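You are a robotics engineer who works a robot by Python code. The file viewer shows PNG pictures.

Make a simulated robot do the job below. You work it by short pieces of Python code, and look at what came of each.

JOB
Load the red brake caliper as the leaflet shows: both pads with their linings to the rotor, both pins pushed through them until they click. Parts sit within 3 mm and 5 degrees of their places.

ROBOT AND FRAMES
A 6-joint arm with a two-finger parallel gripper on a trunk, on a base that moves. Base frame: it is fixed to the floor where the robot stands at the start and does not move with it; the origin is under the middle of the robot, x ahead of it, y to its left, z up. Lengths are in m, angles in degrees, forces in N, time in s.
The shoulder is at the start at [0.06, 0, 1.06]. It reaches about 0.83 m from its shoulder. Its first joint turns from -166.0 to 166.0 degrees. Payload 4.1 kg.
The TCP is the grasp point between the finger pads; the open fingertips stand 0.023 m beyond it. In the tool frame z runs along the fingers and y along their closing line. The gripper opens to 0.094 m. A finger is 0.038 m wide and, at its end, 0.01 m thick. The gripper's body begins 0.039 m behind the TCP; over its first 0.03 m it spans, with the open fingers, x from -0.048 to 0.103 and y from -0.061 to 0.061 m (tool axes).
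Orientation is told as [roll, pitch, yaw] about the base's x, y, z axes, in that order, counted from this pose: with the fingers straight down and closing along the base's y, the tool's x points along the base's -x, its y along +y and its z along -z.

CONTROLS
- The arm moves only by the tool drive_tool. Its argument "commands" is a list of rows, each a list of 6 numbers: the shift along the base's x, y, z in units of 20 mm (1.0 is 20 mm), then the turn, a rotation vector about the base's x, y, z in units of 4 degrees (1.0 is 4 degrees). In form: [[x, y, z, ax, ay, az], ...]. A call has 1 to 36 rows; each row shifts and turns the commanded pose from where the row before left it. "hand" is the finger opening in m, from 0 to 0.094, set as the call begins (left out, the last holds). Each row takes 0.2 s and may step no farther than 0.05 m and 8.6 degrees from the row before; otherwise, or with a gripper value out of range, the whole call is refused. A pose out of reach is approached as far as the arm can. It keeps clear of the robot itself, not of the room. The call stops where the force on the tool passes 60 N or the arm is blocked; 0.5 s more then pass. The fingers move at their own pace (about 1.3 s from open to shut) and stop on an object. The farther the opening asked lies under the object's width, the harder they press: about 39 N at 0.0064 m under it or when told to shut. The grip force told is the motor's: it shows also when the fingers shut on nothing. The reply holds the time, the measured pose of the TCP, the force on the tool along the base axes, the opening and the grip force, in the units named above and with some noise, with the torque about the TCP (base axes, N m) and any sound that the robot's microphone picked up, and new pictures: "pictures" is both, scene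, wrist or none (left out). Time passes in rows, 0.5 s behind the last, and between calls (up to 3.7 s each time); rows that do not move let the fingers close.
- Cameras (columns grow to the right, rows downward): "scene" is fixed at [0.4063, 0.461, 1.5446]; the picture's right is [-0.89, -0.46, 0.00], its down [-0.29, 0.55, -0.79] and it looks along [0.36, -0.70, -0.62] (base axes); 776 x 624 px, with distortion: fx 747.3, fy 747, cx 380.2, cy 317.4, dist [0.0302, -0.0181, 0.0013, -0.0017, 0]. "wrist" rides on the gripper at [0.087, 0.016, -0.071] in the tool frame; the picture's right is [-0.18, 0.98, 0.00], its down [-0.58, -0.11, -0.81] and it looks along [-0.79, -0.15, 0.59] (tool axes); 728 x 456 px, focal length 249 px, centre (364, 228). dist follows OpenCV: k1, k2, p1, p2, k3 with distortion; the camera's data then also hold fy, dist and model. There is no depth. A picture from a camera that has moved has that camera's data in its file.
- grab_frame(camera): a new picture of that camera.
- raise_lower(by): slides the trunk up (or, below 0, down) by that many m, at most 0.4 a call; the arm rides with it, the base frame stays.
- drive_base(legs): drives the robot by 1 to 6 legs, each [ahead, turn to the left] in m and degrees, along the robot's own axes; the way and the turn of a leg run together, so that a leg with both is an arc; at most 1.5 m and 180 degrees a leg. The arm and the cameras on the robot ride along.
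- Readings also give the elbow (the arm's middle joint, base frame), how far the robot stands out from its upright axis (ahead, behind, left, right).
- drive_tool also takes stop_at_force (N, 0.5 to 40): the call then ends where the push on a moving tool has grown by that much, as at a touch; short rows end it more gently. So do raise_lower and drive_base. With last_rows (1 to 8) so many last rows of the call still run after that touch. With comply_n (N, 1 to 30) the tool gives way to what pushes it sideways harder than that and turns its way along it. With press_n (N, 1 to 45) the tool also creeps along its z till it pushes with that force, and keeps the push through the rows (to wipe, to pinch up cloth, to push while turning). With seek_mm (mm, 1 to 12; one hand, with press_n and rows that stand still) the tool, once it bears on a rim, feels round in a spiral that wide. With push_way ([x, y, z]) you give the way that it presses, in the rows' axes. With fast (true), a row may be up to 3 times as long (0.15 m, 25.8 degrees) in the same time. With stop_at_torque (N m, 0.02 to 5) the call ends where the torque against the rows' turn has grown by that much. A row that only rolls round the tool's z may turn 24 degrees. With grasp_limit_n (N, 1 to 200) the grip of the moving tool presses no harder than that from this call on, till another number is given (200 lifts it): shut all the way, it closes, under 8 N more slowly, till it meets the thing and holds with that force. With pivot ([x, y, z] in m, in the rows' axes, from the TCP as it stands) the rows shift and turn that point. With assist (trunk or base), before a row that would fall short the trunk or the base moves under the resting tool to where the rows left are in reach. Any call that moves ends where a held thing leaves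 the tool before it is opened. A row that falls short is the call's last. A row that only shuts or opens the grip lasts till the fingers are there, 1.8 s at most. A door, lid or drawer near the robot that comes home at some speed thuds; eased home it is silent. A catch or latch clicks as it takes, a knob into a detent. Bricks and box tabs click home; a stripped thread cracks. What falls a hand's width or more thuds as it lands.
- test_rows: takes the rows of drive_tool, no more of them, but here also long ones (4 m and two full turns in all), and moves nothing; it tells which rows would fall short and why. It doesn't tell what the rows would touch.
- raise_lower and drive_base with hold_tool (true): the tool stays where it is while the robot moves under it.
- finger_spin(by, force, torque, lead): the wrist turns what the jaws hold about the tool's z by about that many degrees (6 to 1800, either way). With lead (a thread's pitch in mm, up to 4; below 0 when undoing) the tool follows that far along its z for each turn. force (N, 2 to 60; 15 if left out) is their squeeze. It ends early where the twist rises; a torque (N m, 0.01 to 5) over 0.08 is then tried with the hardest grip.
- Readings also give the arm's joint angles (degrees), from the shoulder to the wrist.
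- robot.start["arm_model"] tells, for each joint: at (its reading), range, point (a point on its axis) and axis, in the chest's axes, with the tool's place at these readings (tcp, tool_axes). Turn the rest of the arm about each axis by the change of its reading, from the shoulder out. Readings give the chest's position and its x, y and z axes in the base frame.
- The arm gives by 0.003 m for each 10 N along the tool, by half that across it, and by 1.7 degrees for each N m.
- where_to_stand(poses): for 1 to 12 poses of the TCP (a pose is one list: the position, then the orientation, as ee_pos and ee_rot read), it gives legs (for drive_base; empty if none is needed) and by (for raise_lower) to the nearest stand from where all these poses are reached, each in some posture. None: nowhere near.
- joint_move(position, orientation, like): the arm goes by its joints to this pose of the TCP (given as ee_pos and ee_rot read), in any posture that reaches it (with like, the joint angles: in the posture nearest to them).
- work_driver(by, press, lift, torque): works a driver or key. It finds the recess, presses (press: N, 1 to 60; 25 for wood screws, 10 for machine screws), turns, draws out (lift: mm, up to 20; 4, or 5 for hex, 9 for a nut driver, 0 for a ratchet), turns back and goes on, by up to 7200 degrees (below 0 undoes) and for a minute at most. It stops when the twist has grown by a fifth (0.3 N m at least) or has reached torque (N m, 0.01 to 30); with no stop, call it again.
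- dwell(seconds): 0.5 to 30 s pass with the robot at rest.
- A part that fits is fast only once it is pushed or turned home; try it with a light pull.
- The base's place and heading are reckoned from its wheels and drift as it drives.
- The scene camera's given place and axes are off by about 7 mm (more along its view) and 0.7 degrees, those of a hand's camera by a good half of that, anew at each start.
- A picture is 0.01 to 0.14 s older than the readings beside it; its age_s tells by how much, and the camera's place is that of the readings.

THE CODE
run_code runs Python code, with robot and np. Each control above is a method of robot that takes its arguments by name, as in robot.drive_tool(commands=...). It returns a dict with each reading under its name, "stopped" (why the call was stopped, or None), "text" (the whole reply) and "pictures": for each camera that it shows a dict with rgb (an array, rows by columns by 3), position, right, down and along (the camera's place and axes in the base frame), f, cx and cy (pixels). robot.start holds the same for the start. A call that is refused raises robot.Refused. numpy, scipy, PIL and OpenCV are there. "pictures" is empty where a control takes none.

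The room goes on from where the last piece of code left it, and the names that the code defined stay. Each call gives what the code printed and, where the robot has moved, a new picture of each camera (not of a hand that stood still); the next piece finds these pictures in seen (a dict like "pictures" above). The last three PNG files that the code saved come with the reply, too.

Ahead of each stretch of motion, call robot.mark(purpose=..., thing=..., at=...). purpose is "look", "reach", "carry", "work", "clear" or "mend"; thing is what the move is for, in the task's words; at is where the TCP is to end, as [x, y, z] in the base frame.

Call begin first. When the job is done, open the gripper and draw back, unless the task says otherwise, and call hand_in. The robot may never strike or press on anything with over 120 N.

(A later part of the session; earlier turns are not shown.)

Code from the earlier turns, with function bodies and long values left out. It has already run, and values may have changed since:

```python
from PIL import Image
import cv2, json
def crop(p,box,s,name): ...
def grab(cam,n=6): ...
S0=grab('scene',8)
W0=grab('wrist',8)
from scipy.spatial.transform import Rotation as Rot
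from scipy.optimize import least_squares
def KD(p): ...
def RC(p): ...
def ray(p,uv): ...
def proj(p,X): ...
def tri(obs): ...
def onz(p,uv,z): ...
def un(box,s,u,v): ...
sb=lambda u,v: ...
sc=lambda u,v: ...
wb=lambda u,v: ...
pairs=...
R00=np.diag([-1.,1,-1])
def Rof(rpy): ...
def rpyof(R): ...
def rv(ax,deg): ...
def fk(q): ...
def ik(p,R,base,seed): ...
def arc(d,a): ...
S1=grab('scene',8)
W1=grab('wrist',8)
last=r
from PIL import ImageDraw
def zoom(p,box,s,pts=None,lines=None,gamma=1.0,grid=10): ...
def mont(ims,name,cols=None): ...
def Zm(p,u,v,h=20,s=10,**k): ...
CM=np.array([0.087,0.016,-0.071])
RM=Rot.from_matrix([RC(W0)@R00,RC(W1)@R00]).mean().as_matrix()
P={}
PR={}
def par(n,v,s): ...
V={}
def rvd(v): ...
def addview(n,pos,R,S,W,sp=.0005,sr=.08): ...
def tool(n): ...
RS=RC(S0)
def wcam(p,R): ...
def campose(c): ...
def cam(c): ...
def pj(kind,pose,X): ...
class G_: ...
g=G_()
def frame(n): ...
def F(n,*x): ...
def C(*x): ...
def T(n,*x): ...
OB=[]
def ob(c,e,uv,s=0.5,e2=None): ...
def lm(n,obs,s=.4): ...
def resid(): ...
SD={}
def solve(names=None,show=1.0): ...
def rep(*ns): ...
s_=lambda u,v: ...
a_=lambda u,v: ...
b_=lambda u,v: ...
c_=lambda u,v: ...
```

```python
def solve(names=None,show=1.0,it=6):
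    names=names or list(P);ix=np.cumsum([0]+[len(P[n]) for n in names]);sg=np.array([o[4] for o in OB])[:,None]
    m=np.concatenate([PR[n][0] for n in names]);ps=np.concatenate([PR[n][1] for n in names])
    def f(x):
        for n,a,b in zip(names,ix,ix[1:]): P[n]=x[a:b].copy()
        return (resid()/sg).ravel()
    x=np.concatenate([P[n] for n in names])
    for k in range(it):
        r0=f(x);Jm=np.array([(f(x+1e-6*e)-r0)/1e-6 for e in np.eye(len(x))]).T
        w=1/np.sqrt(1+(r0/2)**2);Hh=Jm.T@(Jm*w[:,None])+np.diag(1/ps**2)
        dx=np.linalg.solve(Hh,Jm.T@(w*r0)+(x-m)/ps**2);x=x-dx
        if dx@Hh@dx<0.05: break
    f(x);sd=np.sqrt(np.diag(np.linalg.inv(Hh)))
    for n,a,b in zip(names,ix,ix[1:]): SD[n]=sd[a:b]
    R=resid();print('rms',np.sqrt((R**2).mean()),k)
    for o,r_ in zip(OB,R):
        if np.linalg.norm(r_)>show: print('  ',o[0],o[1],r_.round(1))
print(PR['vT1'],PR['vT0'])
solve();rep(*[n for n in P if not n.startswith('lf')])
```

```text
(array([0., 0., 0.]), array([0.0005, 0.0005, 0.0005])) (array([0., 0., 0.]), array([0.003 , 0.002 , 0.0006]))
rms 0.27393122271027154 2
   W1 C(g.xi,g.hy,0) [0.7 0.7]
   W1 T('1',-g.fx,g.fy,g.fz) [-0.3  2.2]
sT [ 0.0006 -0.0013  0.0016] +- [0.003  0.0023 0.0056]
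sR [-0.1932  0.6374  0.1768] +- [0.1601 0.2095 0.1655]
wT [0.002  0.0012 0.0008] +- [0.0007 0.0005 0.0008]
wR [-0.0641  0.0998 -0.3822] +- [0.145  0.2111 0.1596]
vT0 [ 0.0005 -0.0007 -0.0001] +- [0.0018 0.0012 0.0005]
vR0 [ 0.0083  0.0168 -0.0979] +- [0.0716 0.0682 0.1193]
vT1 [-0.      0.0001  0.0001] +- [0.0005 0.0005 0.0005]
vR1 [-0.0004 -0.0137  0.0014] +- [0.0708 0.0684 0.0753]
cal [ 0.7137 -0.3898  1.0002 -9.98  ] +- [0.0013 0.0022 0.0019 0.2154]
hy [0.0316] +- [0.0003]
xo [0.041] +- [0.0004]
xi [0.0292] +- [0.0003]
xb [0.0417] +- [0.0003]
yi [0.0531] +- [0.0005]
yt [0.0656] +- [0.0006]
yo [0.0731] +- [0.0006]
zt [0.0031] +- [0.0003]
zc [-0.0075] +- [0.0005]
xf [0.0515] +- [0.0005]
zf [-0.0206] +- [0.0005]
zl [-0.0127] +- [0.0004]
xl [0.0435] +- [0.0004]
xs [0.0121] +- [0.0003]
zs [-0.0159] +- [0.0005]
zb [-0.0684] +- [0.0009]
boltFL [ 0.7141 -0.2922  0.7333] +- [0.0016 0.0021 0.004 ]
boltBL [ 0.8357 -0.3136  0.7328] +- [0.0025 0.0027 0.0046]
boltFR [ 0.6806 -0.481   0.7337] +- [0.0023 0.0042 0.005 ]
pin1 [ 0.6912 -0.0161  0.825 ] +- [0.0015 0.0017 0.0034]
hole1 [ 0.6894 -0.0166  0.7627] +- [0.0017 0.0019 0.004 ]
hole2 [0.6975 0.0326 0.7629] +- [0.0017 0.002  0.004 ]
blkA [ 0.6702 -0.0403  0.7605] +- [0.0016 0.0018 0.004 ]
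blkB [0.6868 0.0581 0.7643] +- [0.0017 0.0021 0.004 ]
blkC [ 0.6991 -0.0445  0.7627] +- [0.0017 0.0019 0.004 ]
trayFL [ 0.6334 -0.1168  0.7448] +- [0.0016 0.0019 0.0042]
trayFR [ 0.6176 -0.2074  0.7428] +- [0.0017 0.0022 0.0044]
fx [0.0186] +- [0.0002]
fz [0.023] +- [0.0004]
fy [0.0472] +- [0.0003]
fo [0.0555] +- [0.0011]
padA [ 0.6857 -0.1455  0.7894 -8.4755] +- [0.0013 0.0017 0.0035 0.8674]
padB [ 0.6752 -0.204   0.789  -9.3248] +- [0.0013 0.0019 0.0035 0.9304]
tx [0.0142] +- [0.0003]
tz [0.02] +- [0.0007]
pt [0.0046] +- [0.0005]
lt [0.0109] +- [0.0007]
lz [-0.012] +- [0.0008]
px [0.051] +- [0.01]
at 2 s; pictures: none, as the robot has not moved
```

```python
from scipy.spatial.transform import Slerp
cmd={'p':np.array([0.7090,-0.1492,1.1613]),'R':Rof([0,0,0])}
CH=[np.array(last['chest position'])];LOG=[]
def est(r):
    CH.append(np.array(r['chest position']))
    p,R=fk(np.array(r['joint angles']));return p+np.mean(CH,0),R
def rows_for(poses):
    rows=[];p,R=cmd['p'],cmd['R']
    for a,B in poses:
        rows.append([*((a-p)/0.02),*(np.degrees(Rot.from_matrix(B@R.T).as_rotvec())/4)]);p,R=a,B
    return [[float(x) for x in r_] for r_ in rows]
def path(way,v=0.04,w=7.5,rnd=0.0,hold=0):
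    # way: list of (p,R); eased, corners rounded
    pts=[(cmd['p'],cmd['R'])]+[(np.array(p,float),R) for p,R in way]
    d=[max(np.linalg.norm(b[0]-a[0])/v,np.degrees(Rot.from_matrix(b[1]@a[1].T).magnitude())/w,1e-6) for a,b in zip(pts,pts[1:])]
    t=np.r_[0,np.cumsum(d)];n=int(np.ceil(t[-1]+1.0));sl=Slerp(t,Rot.from_matrix([x[1] for x in pts]));PP=np.array([x[0] for x in pts])
    wt=np.array([min(1,(i+1)/2.5,(n-i)/2.5) for i in range(n)])
    while wt.sum()<t[-1]: n+=1;wt=np.array([min(1,(i+1)/2.5,(n-i)/2.5) for i in range(n)])
    out=[]
    for s in np.cumsum(wt)/wt.sum()*t[-1]:
        h=min(rnd,s,max(t[-1]-s,0));ss=np.clip(np.linspace(s-h,s+h,9),0,t[-1])
        out.append((np.array([np.interp(ss,t,PP[:,k]).mean() for k in range(3)]),sl(ss).mean().as_matrix()))
    return out+[out[-1]]*hold
def run(poses,**k):
    global last
    r=robot.drive_tool(commands=rows_for(poses),pictures='wrist',**k);last=r
    cmd['p'],cmd['R']=poses[-1]
    p,R=est(r);W=r['pictures']['wrist'];Rw=RC(W).T@RM;pw=W['position']-Rw@CM
    r['pe']=(p+np.array(r['ee_pos'])+pw)/3;r['Re']=Rot.from_matrix([R,Rw,Rof(r['ee_rot'])]).mean().as_matrix();r['pfk']=p
    LOG.append((dict(cmd),{a:b for a,b in r.items() if a!='pictures'}))
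    print('\n'.join(l for l in r['text'].split('\n') if not l.startswith(('elbow','stands','chest a','robot x'))))
    print('cmd',cmd['p'],'| d_ee',(np.array(r['ee_pos'])-cmd['p'])*1e3,'d_fk',((p-cmd['p'])*1e3).round(1),'d_cam',((pw-cmd['p'])*1e3).round(1),'dR',np.degrees(Rot.from_matrix(r['Re']@cmd['R'].T).as_rotvec()).round(2))
    return r
def snap(n,**k):
    addview(n,last['pe'],last['Re'],grab('scene',6),grab('wrist',6),**k)
tgt=F('padA',0,-0.0025,0.062)
robot.mark(purpose="reach",thing="first brake pad",at=tgt.tolist())
run(path([(tgt,Rof([0,0,-9.5]))],hold=1),hand=0.04)
snap('2')
```

```text
time: 4.5
ee_pos: [0.6847, -0.1485, 0.8503]
ee_rot: [0.1, 0.3, -9.4]
force: [-0.1, -0.7, -0.4]
ft_torque: [0.03, -0.01, 0.03]
width: 0.0404
gripper_force: 0.1
joint angles: [21.0, 34.4, 0.0, 114.1, 0.1, 31.6, -11.8]
joints allow a turn about the tool's z of: [180.0, -160.0]
trunk travel left (down, up): [-0.49, 0.1]
chest position: [0.24, -0.0001, 1.0594]
cmd [ 0.6854 -0.148   0.8514] | d_ee [-0.6774 -0.5406 -1.1021] d_fk [ 0.1 -0.  -0.1] d_cam [-0.3 -1.1 -0. ] dR [0.11 0.11 0.14]
at 5 s; pictures: scene, wrist
```

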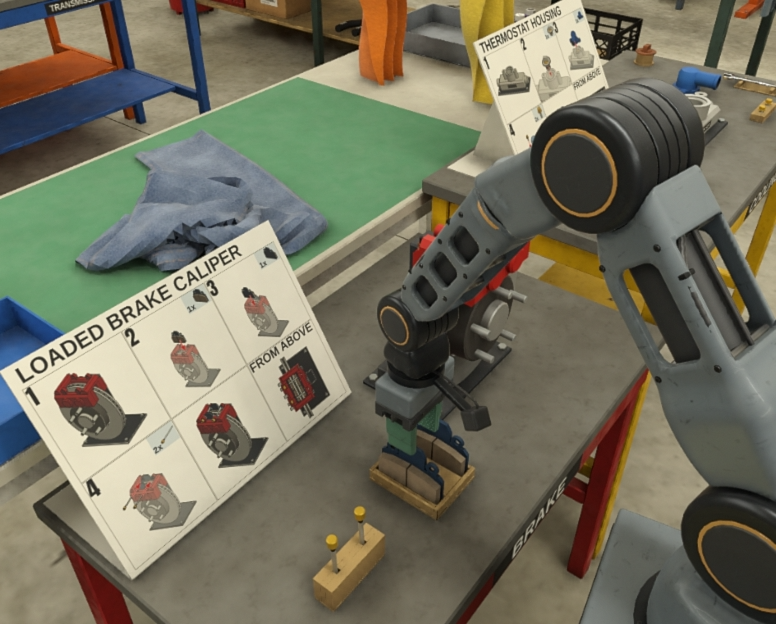

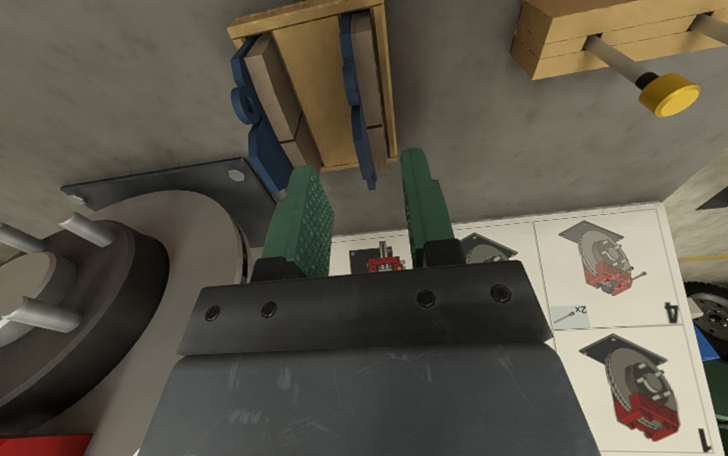

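```python
def pp(c,X): ps=campose(c);return [pj(c[0],ps,np.array(x)) for x in X]
def padpts(n): return [F(n,*x) for x in [(g.hy,-g.pt,0),(-g.hy,-g.pt,0),(g.tx,0,g.tz),(-g.tx,0,g.tz),(0,0,g.lz),(0,g.lt,g.lz),(g.tx,-g.pt,g.tz),(-g.tx,-g.pt,g.tz)]]
V['2']['pos']=(last['pe']+2*last['pfk'])/3
fing=lambda n,w:[T(n,a*g.fx,b*(w/2+g.fy-.047),g.fz) for a in(1,-1) for b in (1,-1)]
LM=lambda:[P[n] for n in P if n[:2] in('lf','bo','bl','tr','ho') or n=='pin1']
zoom(V['2']['W'],(215,0,435,215),7,pp('W2',padpts('padA')+padpts('padB')+fing('2',.0404)+LM()),gamma=.6).save('a.png')
zoom(V['2']['W'],(500,0,728,130),7,pp('W2',LM()),gamma=.8).save('b.png')
W=V['2']['W'];q=pp('W2',LM())
mont([Zm(W,75,195,pts=q,gamma=.7),Zm(W,660,205,pts=q),Zm(W,552,335,pts=q),Zm(V['2']['S'],400,445,pts=pp('S',fing('2',.0404)),gamma=.7)],'c.png',2)
```

```text
at 5 s; pictures: a.png, b.png, c.png
```

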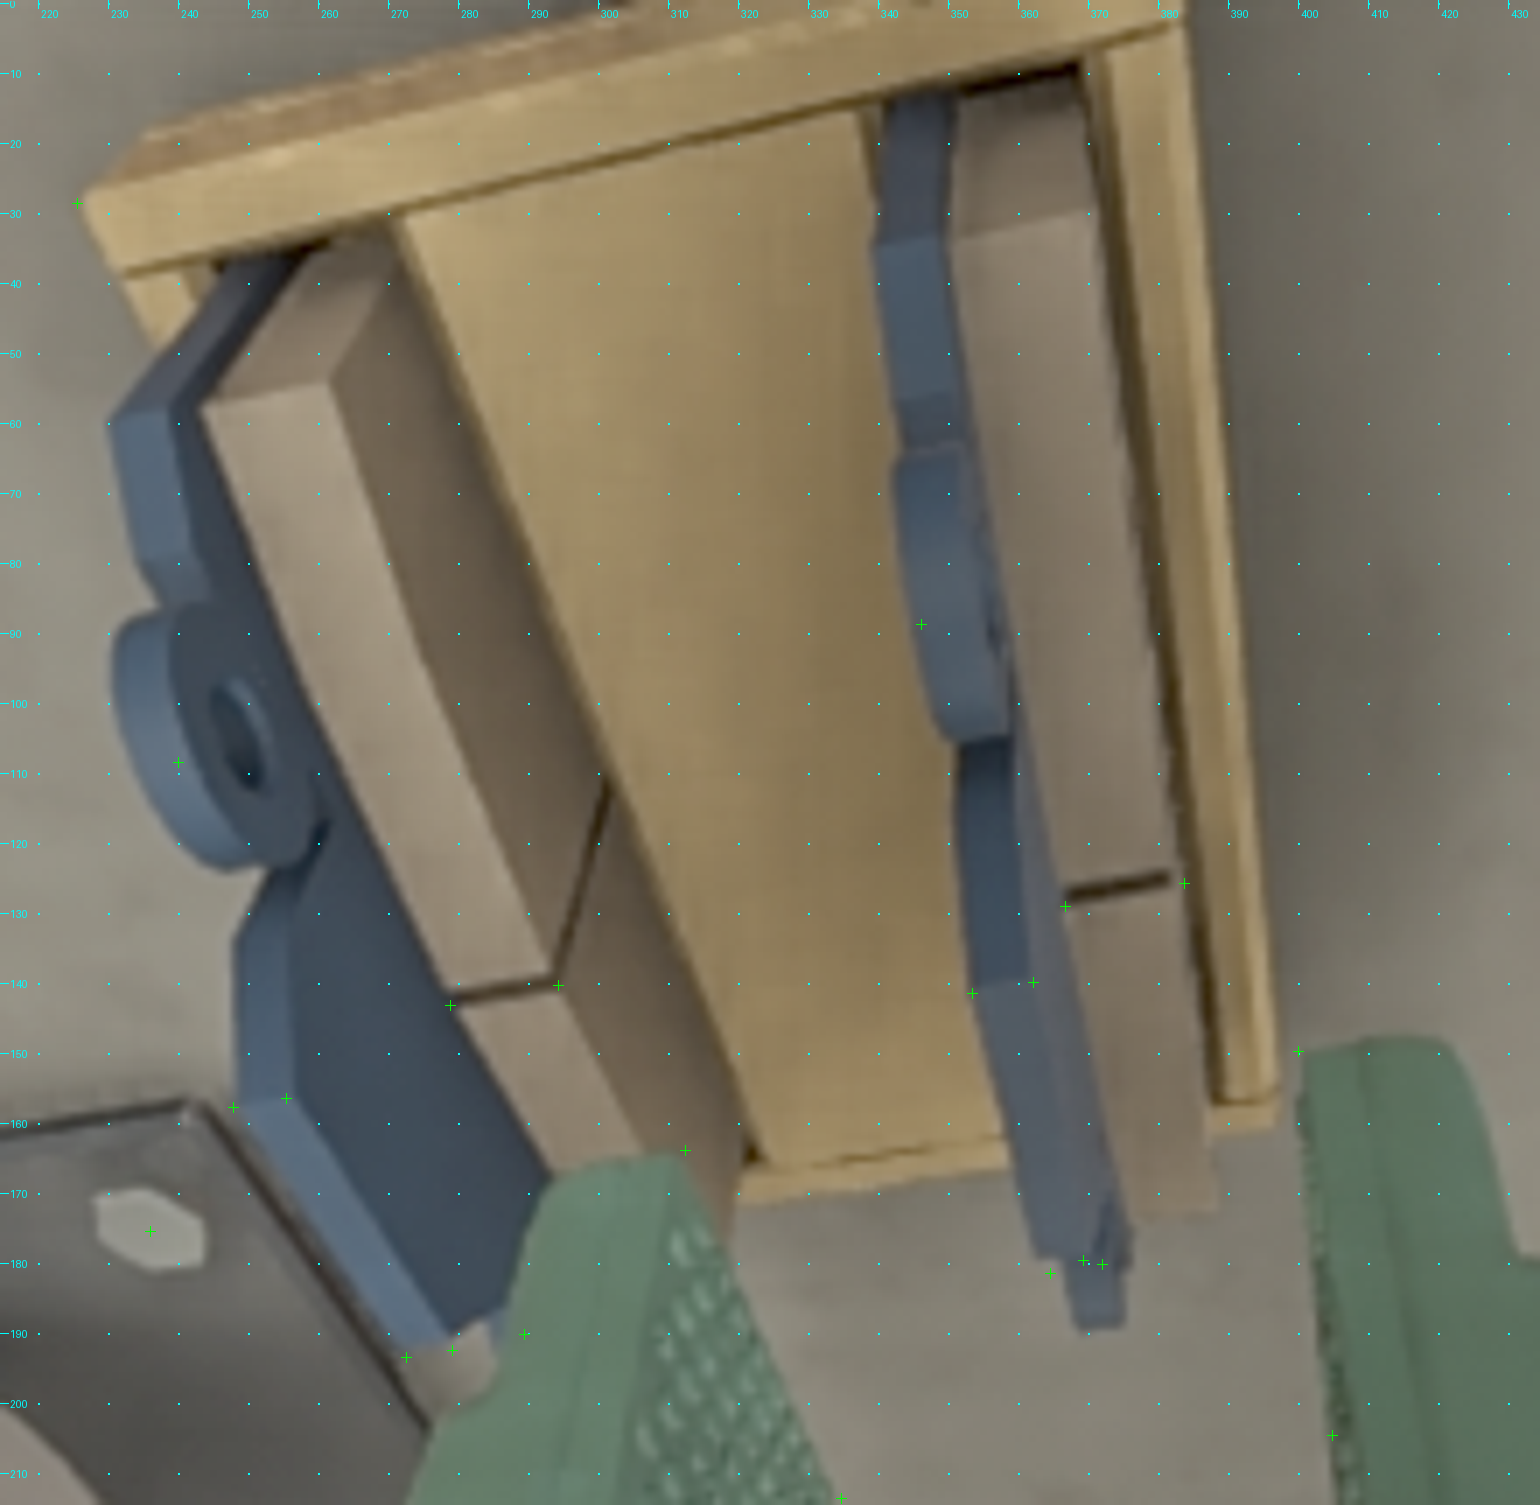

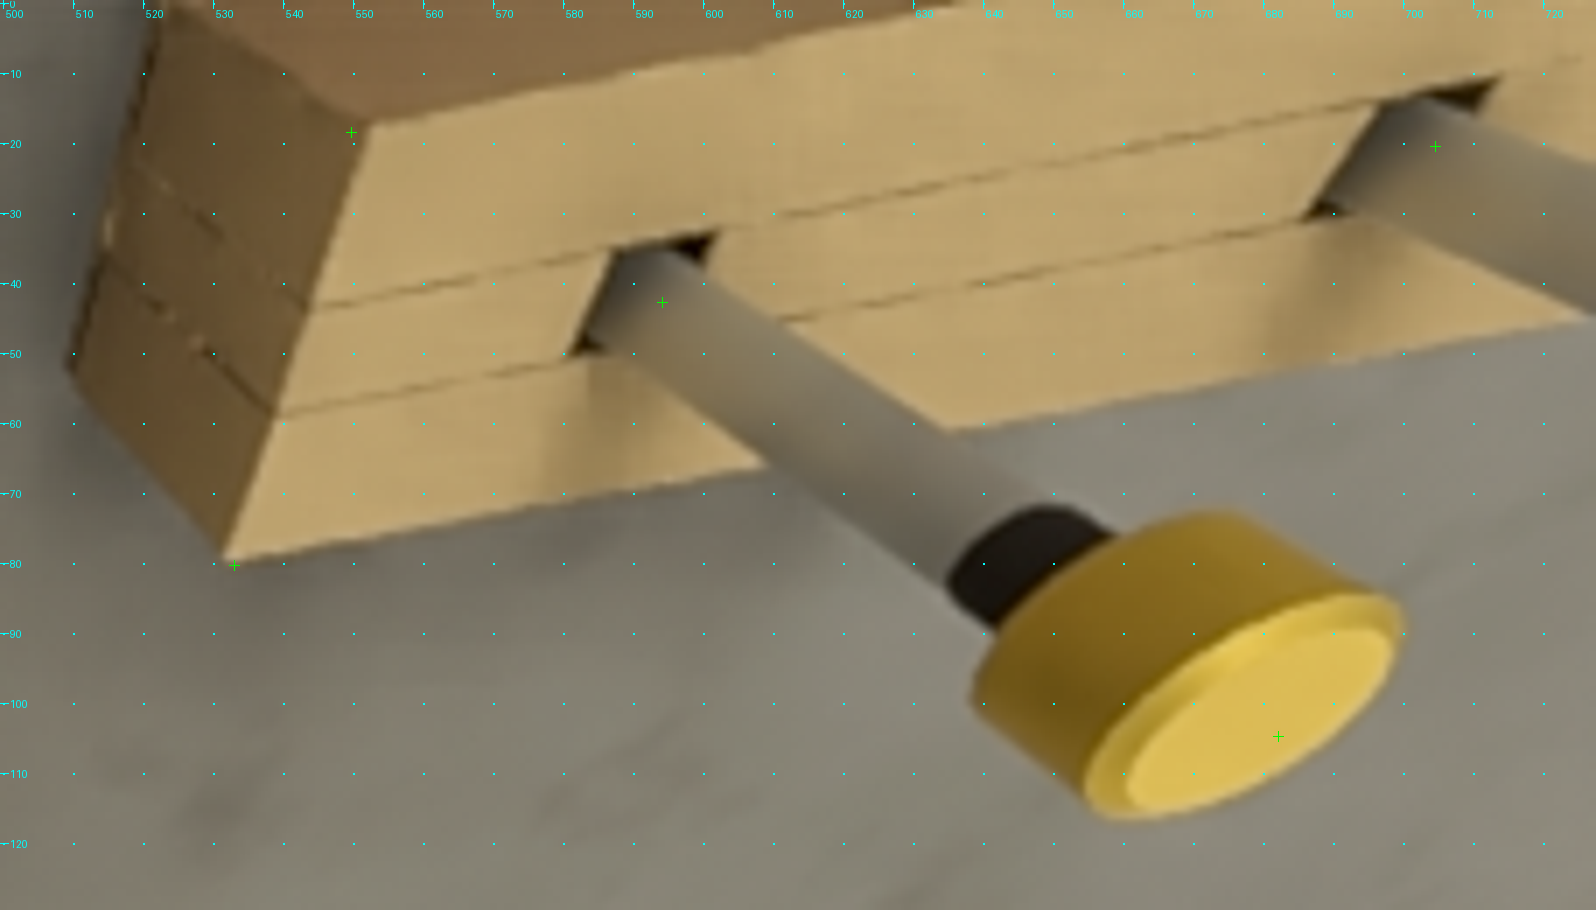

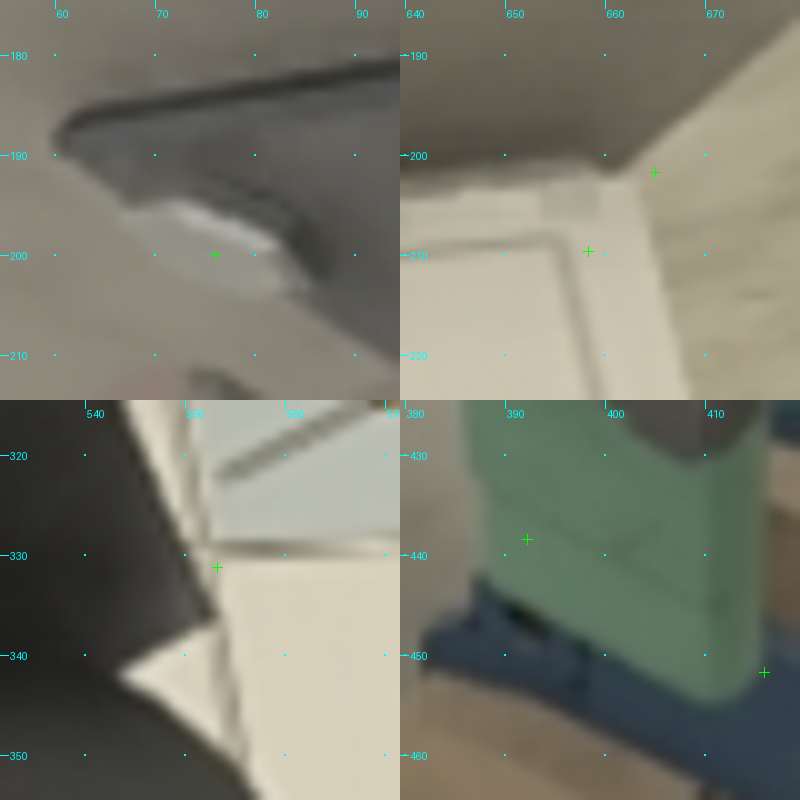

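```python
a_=lambda u,v:un((215,0),7,u,v);b_=lambda u,v:un((500,0),7,u,v)
par('pz',-.016,.01);par('lx',.049,.01);par('lz2',-.021,.01)
for n,e,uv in [('padA','0,0,g.lz',(1063,895)),('padA','0,g.lt,g.lz',(1171,877)),('padA','-g.tx,0,g.tz',(1028,980)),('padA','-g.tx,-g.pt,g.tz',(968,989)),('padA','g.tx,-g.pt,g.tz',(1034,1260)),
 ('padA','-g.px,-g.pt,g.pz',(872,247)),('padA','-g.px,0,g.pz',(946,235)),('padA','-g.lx,0,g.lz2',(952,240)),('padA','-g.lx,g.lt,g.lz2',(1096,209)),('padA','g.lx,g.lt,g.lz2',(1219,1214)),
 ('padB','0,0,g.lz',(447,1000)),('padB','0,g.lt,g.lz',(556,981)),('padB','-g.tx,0,g.tz',(294,1094)),('padB','-g.tx,-g.pt,g.tz',(237,1105)),('padB','g.tx,-g.pt,g.tz',(404,1351)),('padB','g.tx,0,g.tz',(452,1342)),
 ('padB','-g.hy,0,0',(241,735)),('padB','-g.px,-g.pt,g.pz',(107,420)),('padB','-g.px,0,g.pz',(168,407)),('padB','-g.lx,0,g.lz2',(200,407)),('padB','-g.lx,g.lt,g.lz2',(328,380))]:
    ob('W2',f"F('{n}',{e})",a_(*uv),.5)
for n,L in (('padA',[(838,945),(886,889),(208,566)]),('padB',[(1117,640),(1162,587),(495,287)])):
    for e,uv in zip(['-g.lx,g.lt,g.lz2','-g.lx,0,g.lz2','g.lx,g.lt,g.lz2'],L): ob('S',f"F('{n}',{e})",c_(*uv),.6)
lm('boltFL',[('W2',a_(150,1229))]);lm('boltFR',[('W2',(76.3,199.6))],.7);lm('trayFR',[('W2',a_(80,197))],1)
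lm('lfBL',[('W2',(662.8,201.8))],.7);lm('lfiBL',[('W2',(655.3,208.3))]);lm('lfX1',[('W2',(552.1,329.3))])
lm('blkA',[('W2',b_(372,124))],.7);lm('blkC',[('W2',b_(222,561))],.7);lm('hole1',[('W2',b_(645,293))]);lm('hole2',[('W2',b_(1403,149))]);lm('pin1',[('W2',b_(1260,720))])
ob('W2',"T('2',g.fx,-g.fy+.0268,g.fz)",a_(680,1153),.7);ob('W2',"T('2',g.fx,g.fy-.0268,g.fz)",a_(1301,1049),.7)
ob('S',"T('2',g.fx,g.fo-.0268,g.fz)",(411,455.5),1);ob('S',"T('2',-g.fx,g.fo-.0268,g.fz)",(388,442.7),1)
solve();rep(*[n for n in P if not n.startswith('lf')])
```

```text
rms 0.29593464756646093 3
   W1 C(g.xi,g.hy,0) [0.9 0.7]
   W1 T('1',-g.fx,g.fy,g.fz) [-0.2  2.1]
sT [-0.0003  0.0008 -0.0016] +- [0.0025 0.002  0.002 ]
sR [-0.3087  0.5868  0.1512] +- [0.1189 0.1645 0.131 ]
wT [0.0024 0.0015 0.0004] +- [0.0006 0.0004 0.0007]
wR [-0.0099  0.1821 -0.3671] +- [0.1074 0.1685 0.1274]
vT0 [-0.0005 -0.0005 -0.0001] +- [0.0009 0.0011 0.0005]
vR0 [ 0.0025  0.0301 -0.1043] +- [0.07   0.0649 0.1009]
vT1 [ 0. -0.  0.] +- [0.0004 0.0004 0.0005]
vR1 [-0.0309 -0.0098  0.0001] +- [0.0629 0.0632 0.065 ]
cal [ 0.7138 -0.3915  0.9996 -9.9971] +- [0.001  0.0012 0.0011 0.2016]
hy [0.0319] +- [0.0002]
xo [0.0412] +- [0.0003]
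xi [0.0293] +- [0.0002]
xb [0.0419] +- [0.0002]
yi [0.0535] +- [0.0003]
yt [0.066] +- [0.0004]
yo [0.0736] +- [0.0004]
zt [0.0031] +- [0.0003]
zc [-0.0075] +- [0.0005]
xf [0.0518] +- [0.0003]
zf [-0.0207] +- [0.0004]
zl [-0.0127] +- [0.0004]
xl [0.0437] +- [0.0003]
xs [0.0121] +- [0.0003]
zs [-0.0159] +- [0.0005]
zb [-0.0686] +- [0.0008]
boltFL [ 0.7143 -0.2934  0.732 ] +- [0.001  0.0011 0.0015]
boltBL [ 0.8365 -0.3153  0.7312] +- [0.0016 0.0019 0.0025]
boltFR [ 0.6803 -0.4828  0.7328] +- [0.0014 0.0019 0.0018]
pin1 [ 0.691  -0.0156  0.8237] +- [0.0009 0.0008 0.0011]
hole1 [ 0.6893 -0.0165  0.7608] +- [0.0009 0.0008 0.0013]
hole2 [0.6981 0.0328 0.7609] +- [0.001  0.0009 0.0012]
blkA [ 0.6698 -0.039   0.7611] +- [0.0009 0.0008 0.0014]
blkB [0.6871 0.0586 0.7625] +- [0.0014 0.0011 0.0022]
blkC [ 0.6994 -0.0444  0.7611] +- [0.001  0.0008 0.0014]
trayFL [ 0.6334 -0.1171  0.7431] +- [0.0013 0.0015 0.0025]
trayFR [ 0.6172 -0.2077  0.7414] +- [0.0009 0.0014 0.0024]
fx [0.0187] +- [0.0002]
fz [0.023] +- [0.0004]
fy [0.0474] +- [0.0002]
fo [0.0563] +- [0.0008]
padA [  0.6859  -0.146    0.7873 -10.3627] +- [0.0007 0.0006 0.0012 0.251 ]
padB [  0.6754  -0.2045   0.7873 -10.0635] +- [0.0007 0.0007 0.0012 0.3285]
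tx [0.014] +- [0.0001]
tz [0.0208] +- [0.0004]
pt [0.0049] +- [0.0002]
lt [0.0106] +- [0.0002]
lz [-0.0118] +- [0.0005]
px [0.0496] +- [0.0003]
vT2 [-0.      0.0001  0.0001] +- [0.0004 0.0005 0.0005]
vR2 [ 0.0272 -0.0234  0.0072] +- [0.0689 0.0703 0.0635]
pz [-0.0152] +- [0.0006]
lx [0.0477] +- [0.0002]
lz2 [-0.0205] +- [0.0005]
at 5 s; pictures: none, as the robot has not moved
```

```python
tgt=F('padA',0,-0.0025,0.026)
robot.mark(purpose="reach",thing="first brake pad",at=tgt.tolist())
run(path([(tgt,Rof([0,0,-10.2]))],v=0.018),hand=0.024)
run([(cmd['p'],cmd['R'])]*2,hand=0.0)
snap('3')
zoom(V['3']['W'],(260,30,460,270),6,pp('W3',padpts('padA')+fing('3',.004)),gamma=.6).save('a.png')
```

```text
time: 5.8
ee_pos: [0.6846, -0.1488, 0.8128]
ee_rot: [0.1, 0.1, -10.3]
force: [0.9, 0.3, 0.0]
ft_torque: [0.0, 0.02, 0.0]
width: 0.0243
gripper_force: 0.1
joint angles: [21.1, 40.2, 0.0, 112.9, 0.1, 27.1, -10.9]
joints allow a turn about the tool's z of: [180.0, -160.0]
trunk travel left (down, up): [-0.49, 0.1]
chest position: [0.24, -0.0002, 1.0594]
cmd [ 0.6854 -0.1484  0.8133] | d_ee [-0.8172 -0.3802 -0.4773] d_fk [ 0.2 -0.5  0.3] d_cam [ 0.3 -1.1 -0.9] dR [ 0.13  0.12 -0.12]
time: 6.7
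ee_pos: [0.6847, -0.1488, 0.8128]
ee_rot: [0.1, 0.1, -10.4]
force: [-0.4, -0.2, -0.6]
mean force: [0.16, 0.07, -0.14]
ft_torque: [0.03, -0.05, -0.05]
width: 0.0046
gripper_force: 39.3
joint angles: [21.1, 40.2, 0.0, 112.9, 0.1, 27.0, -10.8]
joints allow a turn about the tool's z of: [180.0, -160.0]
trunk travel left (down, up): [-0.49, 0.1]
chest position: [0.2401, -0.0001, 1.0594]
cmd [ 0.6854 -0.1484  0.8133] | d_ee [-0.7172 -0.3802 -0.4773] d_fk [ 0.5 -0.6  0.3] d_cam [ 0.3 -1.1 -1. ] dR [ 0.11  0.09 -0.21]
at 7 s; pictures: scene, wrist, a.png
```

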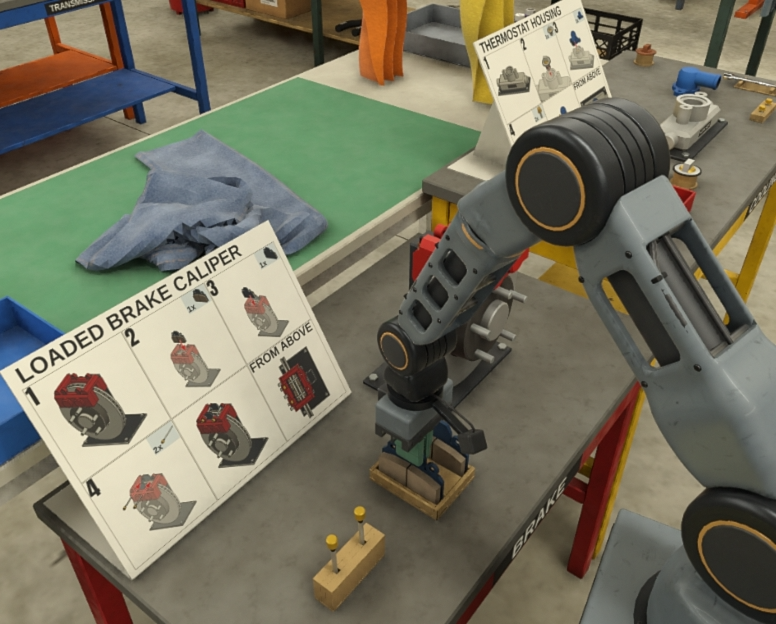

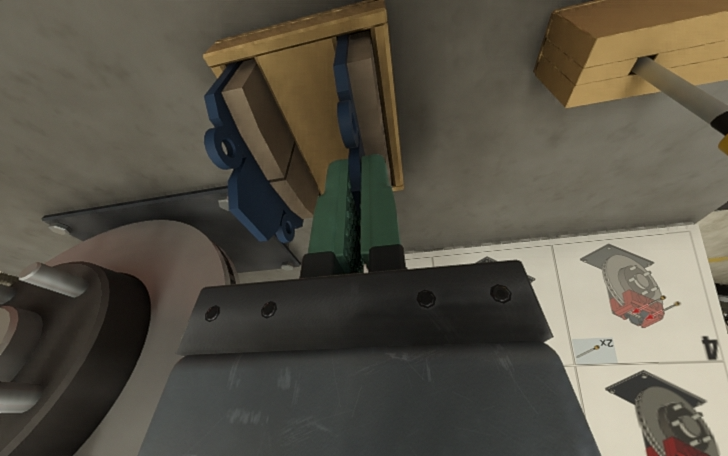

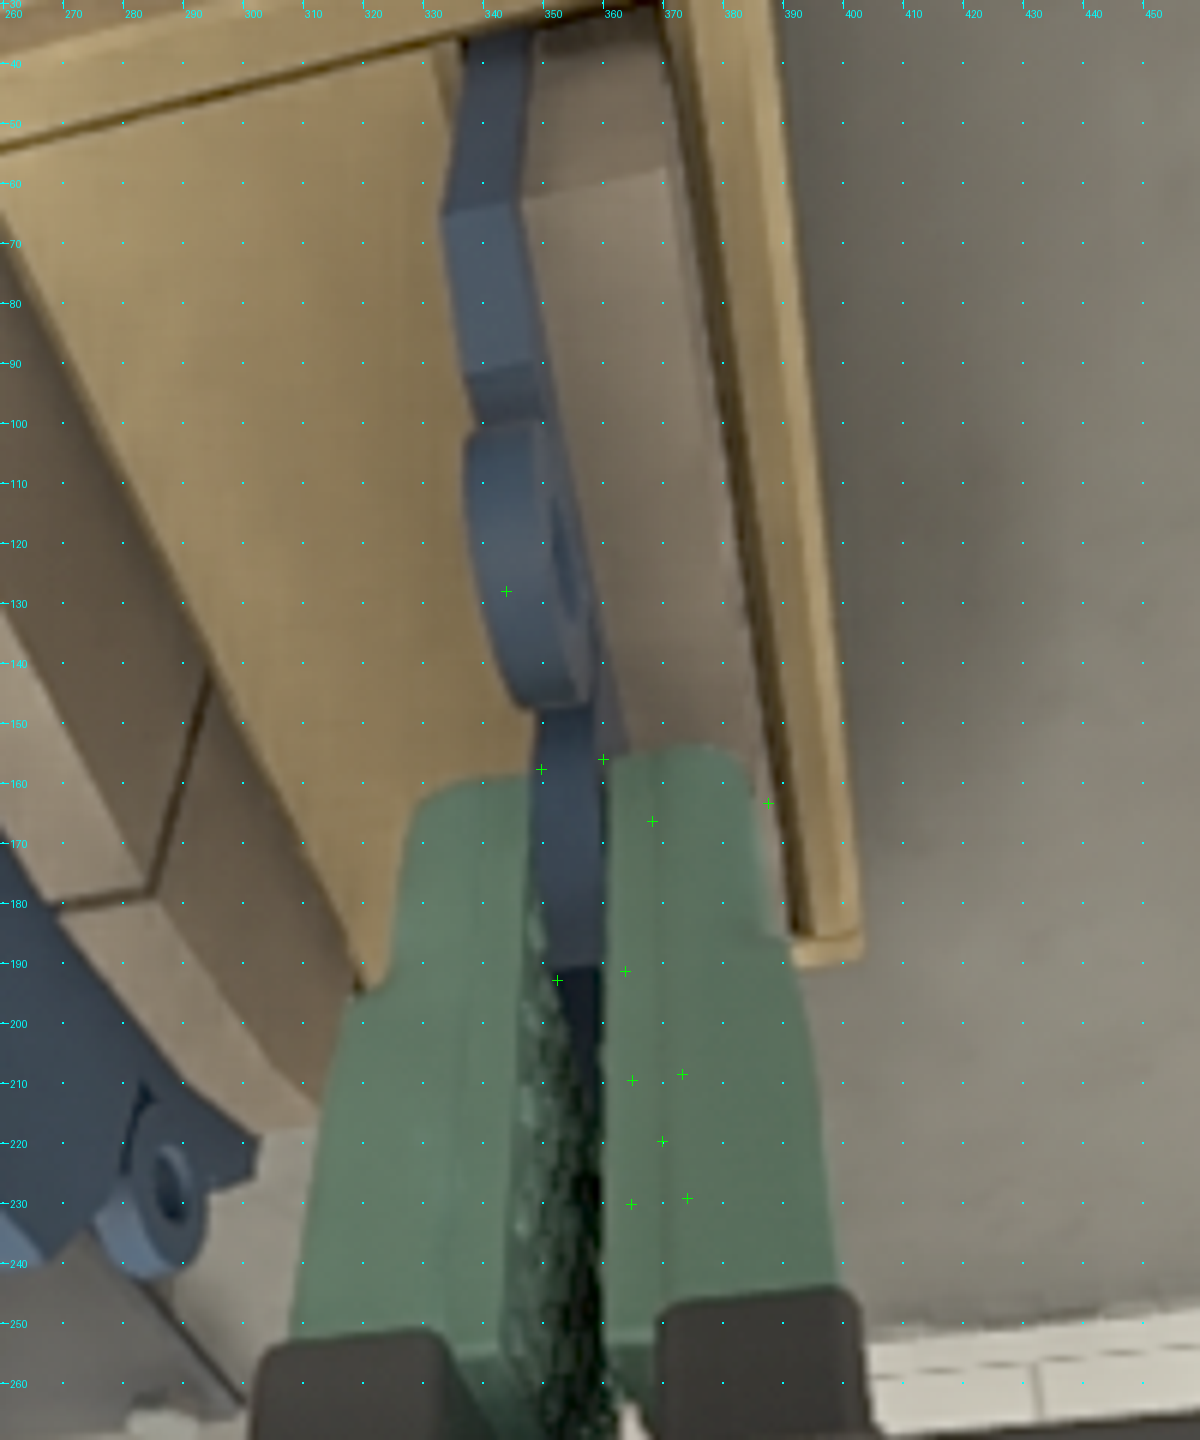

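```python
def snap(n,**k):
    p,R=est(last)
    addview(n,(last['pe']+p+cmd['p'])/3,Rot.from_matrix([last['Re'],R,cmd['R']]).mean().as_matrix(),grab('scene',6),grab('wrist',6),**k)
V['3']['pos']=(last['pe']+last['pfk']+cmd['p'])/3
p0=cmd['p'].copy();tgt=C(0.0255,0,0.100)
poses=path([(p0+[0,0,0.075],cmd['R']),([0.70,-0.175,1.04],Rof([0,0,30])),([0.725,-0.25,1.12],Rof([0,0,58])),(C(0.0255,0.03,0.12),Rof([0,0,80])),(tgt,Rof([0,0,80]))],rnd=0.6,hold=2)
print(len(poses),robot.test_rows(commands=rows_for(poses))['text'])
robot.mark(purpose="carry",thing="first brake pad",at=tgt.tolist())
run(poses);snap('4')
```

```text
19 every row is in reach
time: 10.8
ee_pos: [0.7383, -0.3964, 1.0978]
ee_rot: [0.1, 0.1, 80.0]
force: [0.4, -0.5, -3.9]
mean force: [-0.25, 0.03, -3.19]
ft_torque: [-0.04, -0.02, 0.0]
width: 0.0045
gripper_force: 39.1
joint angles: [42.1, 47.0, 0.0, 44.3, -0.1, 88.8, -122.2]
joints allow a turn about the tool's z of: [290.0, -50.0]
trunk travel left (down, up): [-0.49, 0.1]
chest position: [0.2402, -0.0004, 1.0594]
cmd [ 0.7389 -0.396   1.0996] | d_ee [-0.6439 -0.4397 -1.8462] d_fk [-1.1 -0.1 -2.2] d_cam [-2.7 -0.6 -3.4] dR [-0.02  0.17  0.01]
at 11 s; pictures: scene, wrist
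```

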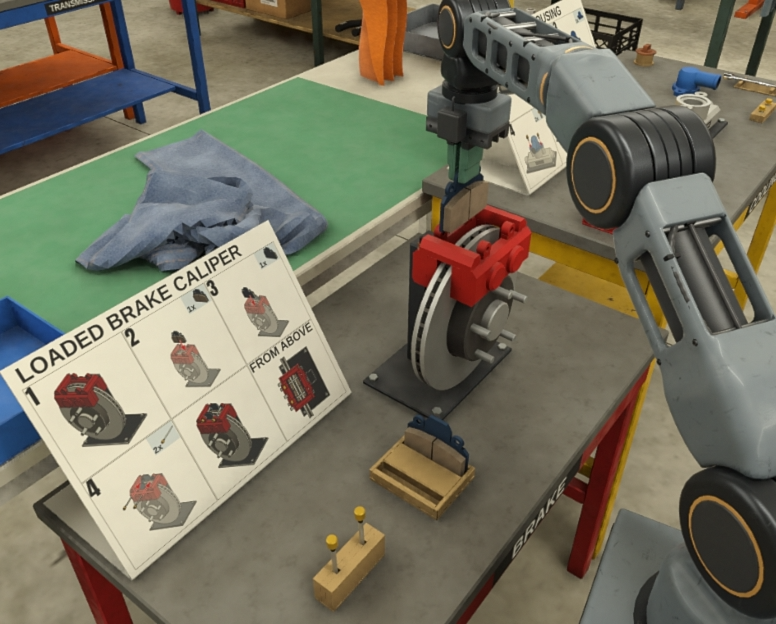

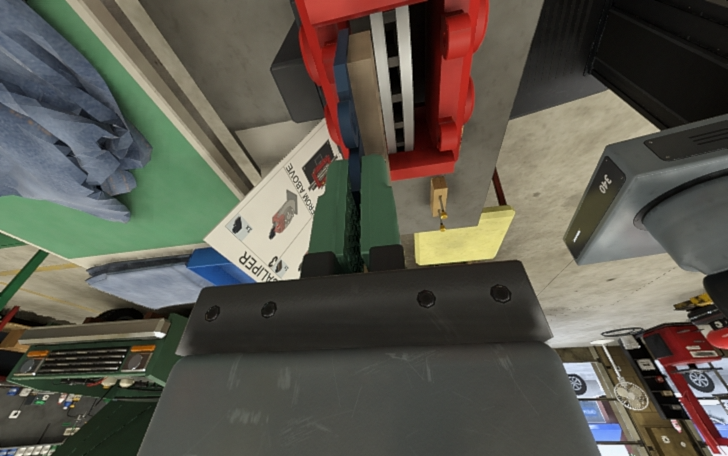

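```python
V['4']['pos']=(last['pe']+last['pfk'])/2+[.0003,.0002,.0002]
def calpts(): return [C(a*g.xb,b*y,g.zt) for a in(1,-1) for b in(1,-1) for y in(g.yi,g.yt)]+[C(x,b*g.hy,0) for x in(-g.xo,-g.xi,g.xi) for b in(1,-1)]
def callines(c): return [pp(c,[C(a*g.xi,-g.yi,g.zl),C(a*g.xi,g.yi,g.zl)]) for a in(1,-1)]
zoom(V['4']['W'],(285,0,500,200),7,pp('W4',calpts()),callines('W4'),gamma=.7).save('a.png')
def held(n,x,y,z): return T(n,-x,y+.0025,.026-z)
hp=lambda n:[held(n,*x) for x in [(g.hy,0,0),(-g.hy,0,0),(0,g.lt,g.lz),(g.lx,g.lt,g.lz2),(-g.lx,g.lt,g.lz2),(g.px,-g.pt,g.pz),(g.lx,g.lt,-.06),(-g.lx,g.lt,-.06)]]
zoom(V['4']['S'],(410,140,530,270),11,pp('S',calpts()+hp('4')),gamma=.7).save('b.png')
zoom(V['4']['W'],(410,160,470,240),11,pp('W4',LM()),gamma=.7).save('c.png')
```

```text
at 11 s; pictures: a.png, b.png, c.png
```

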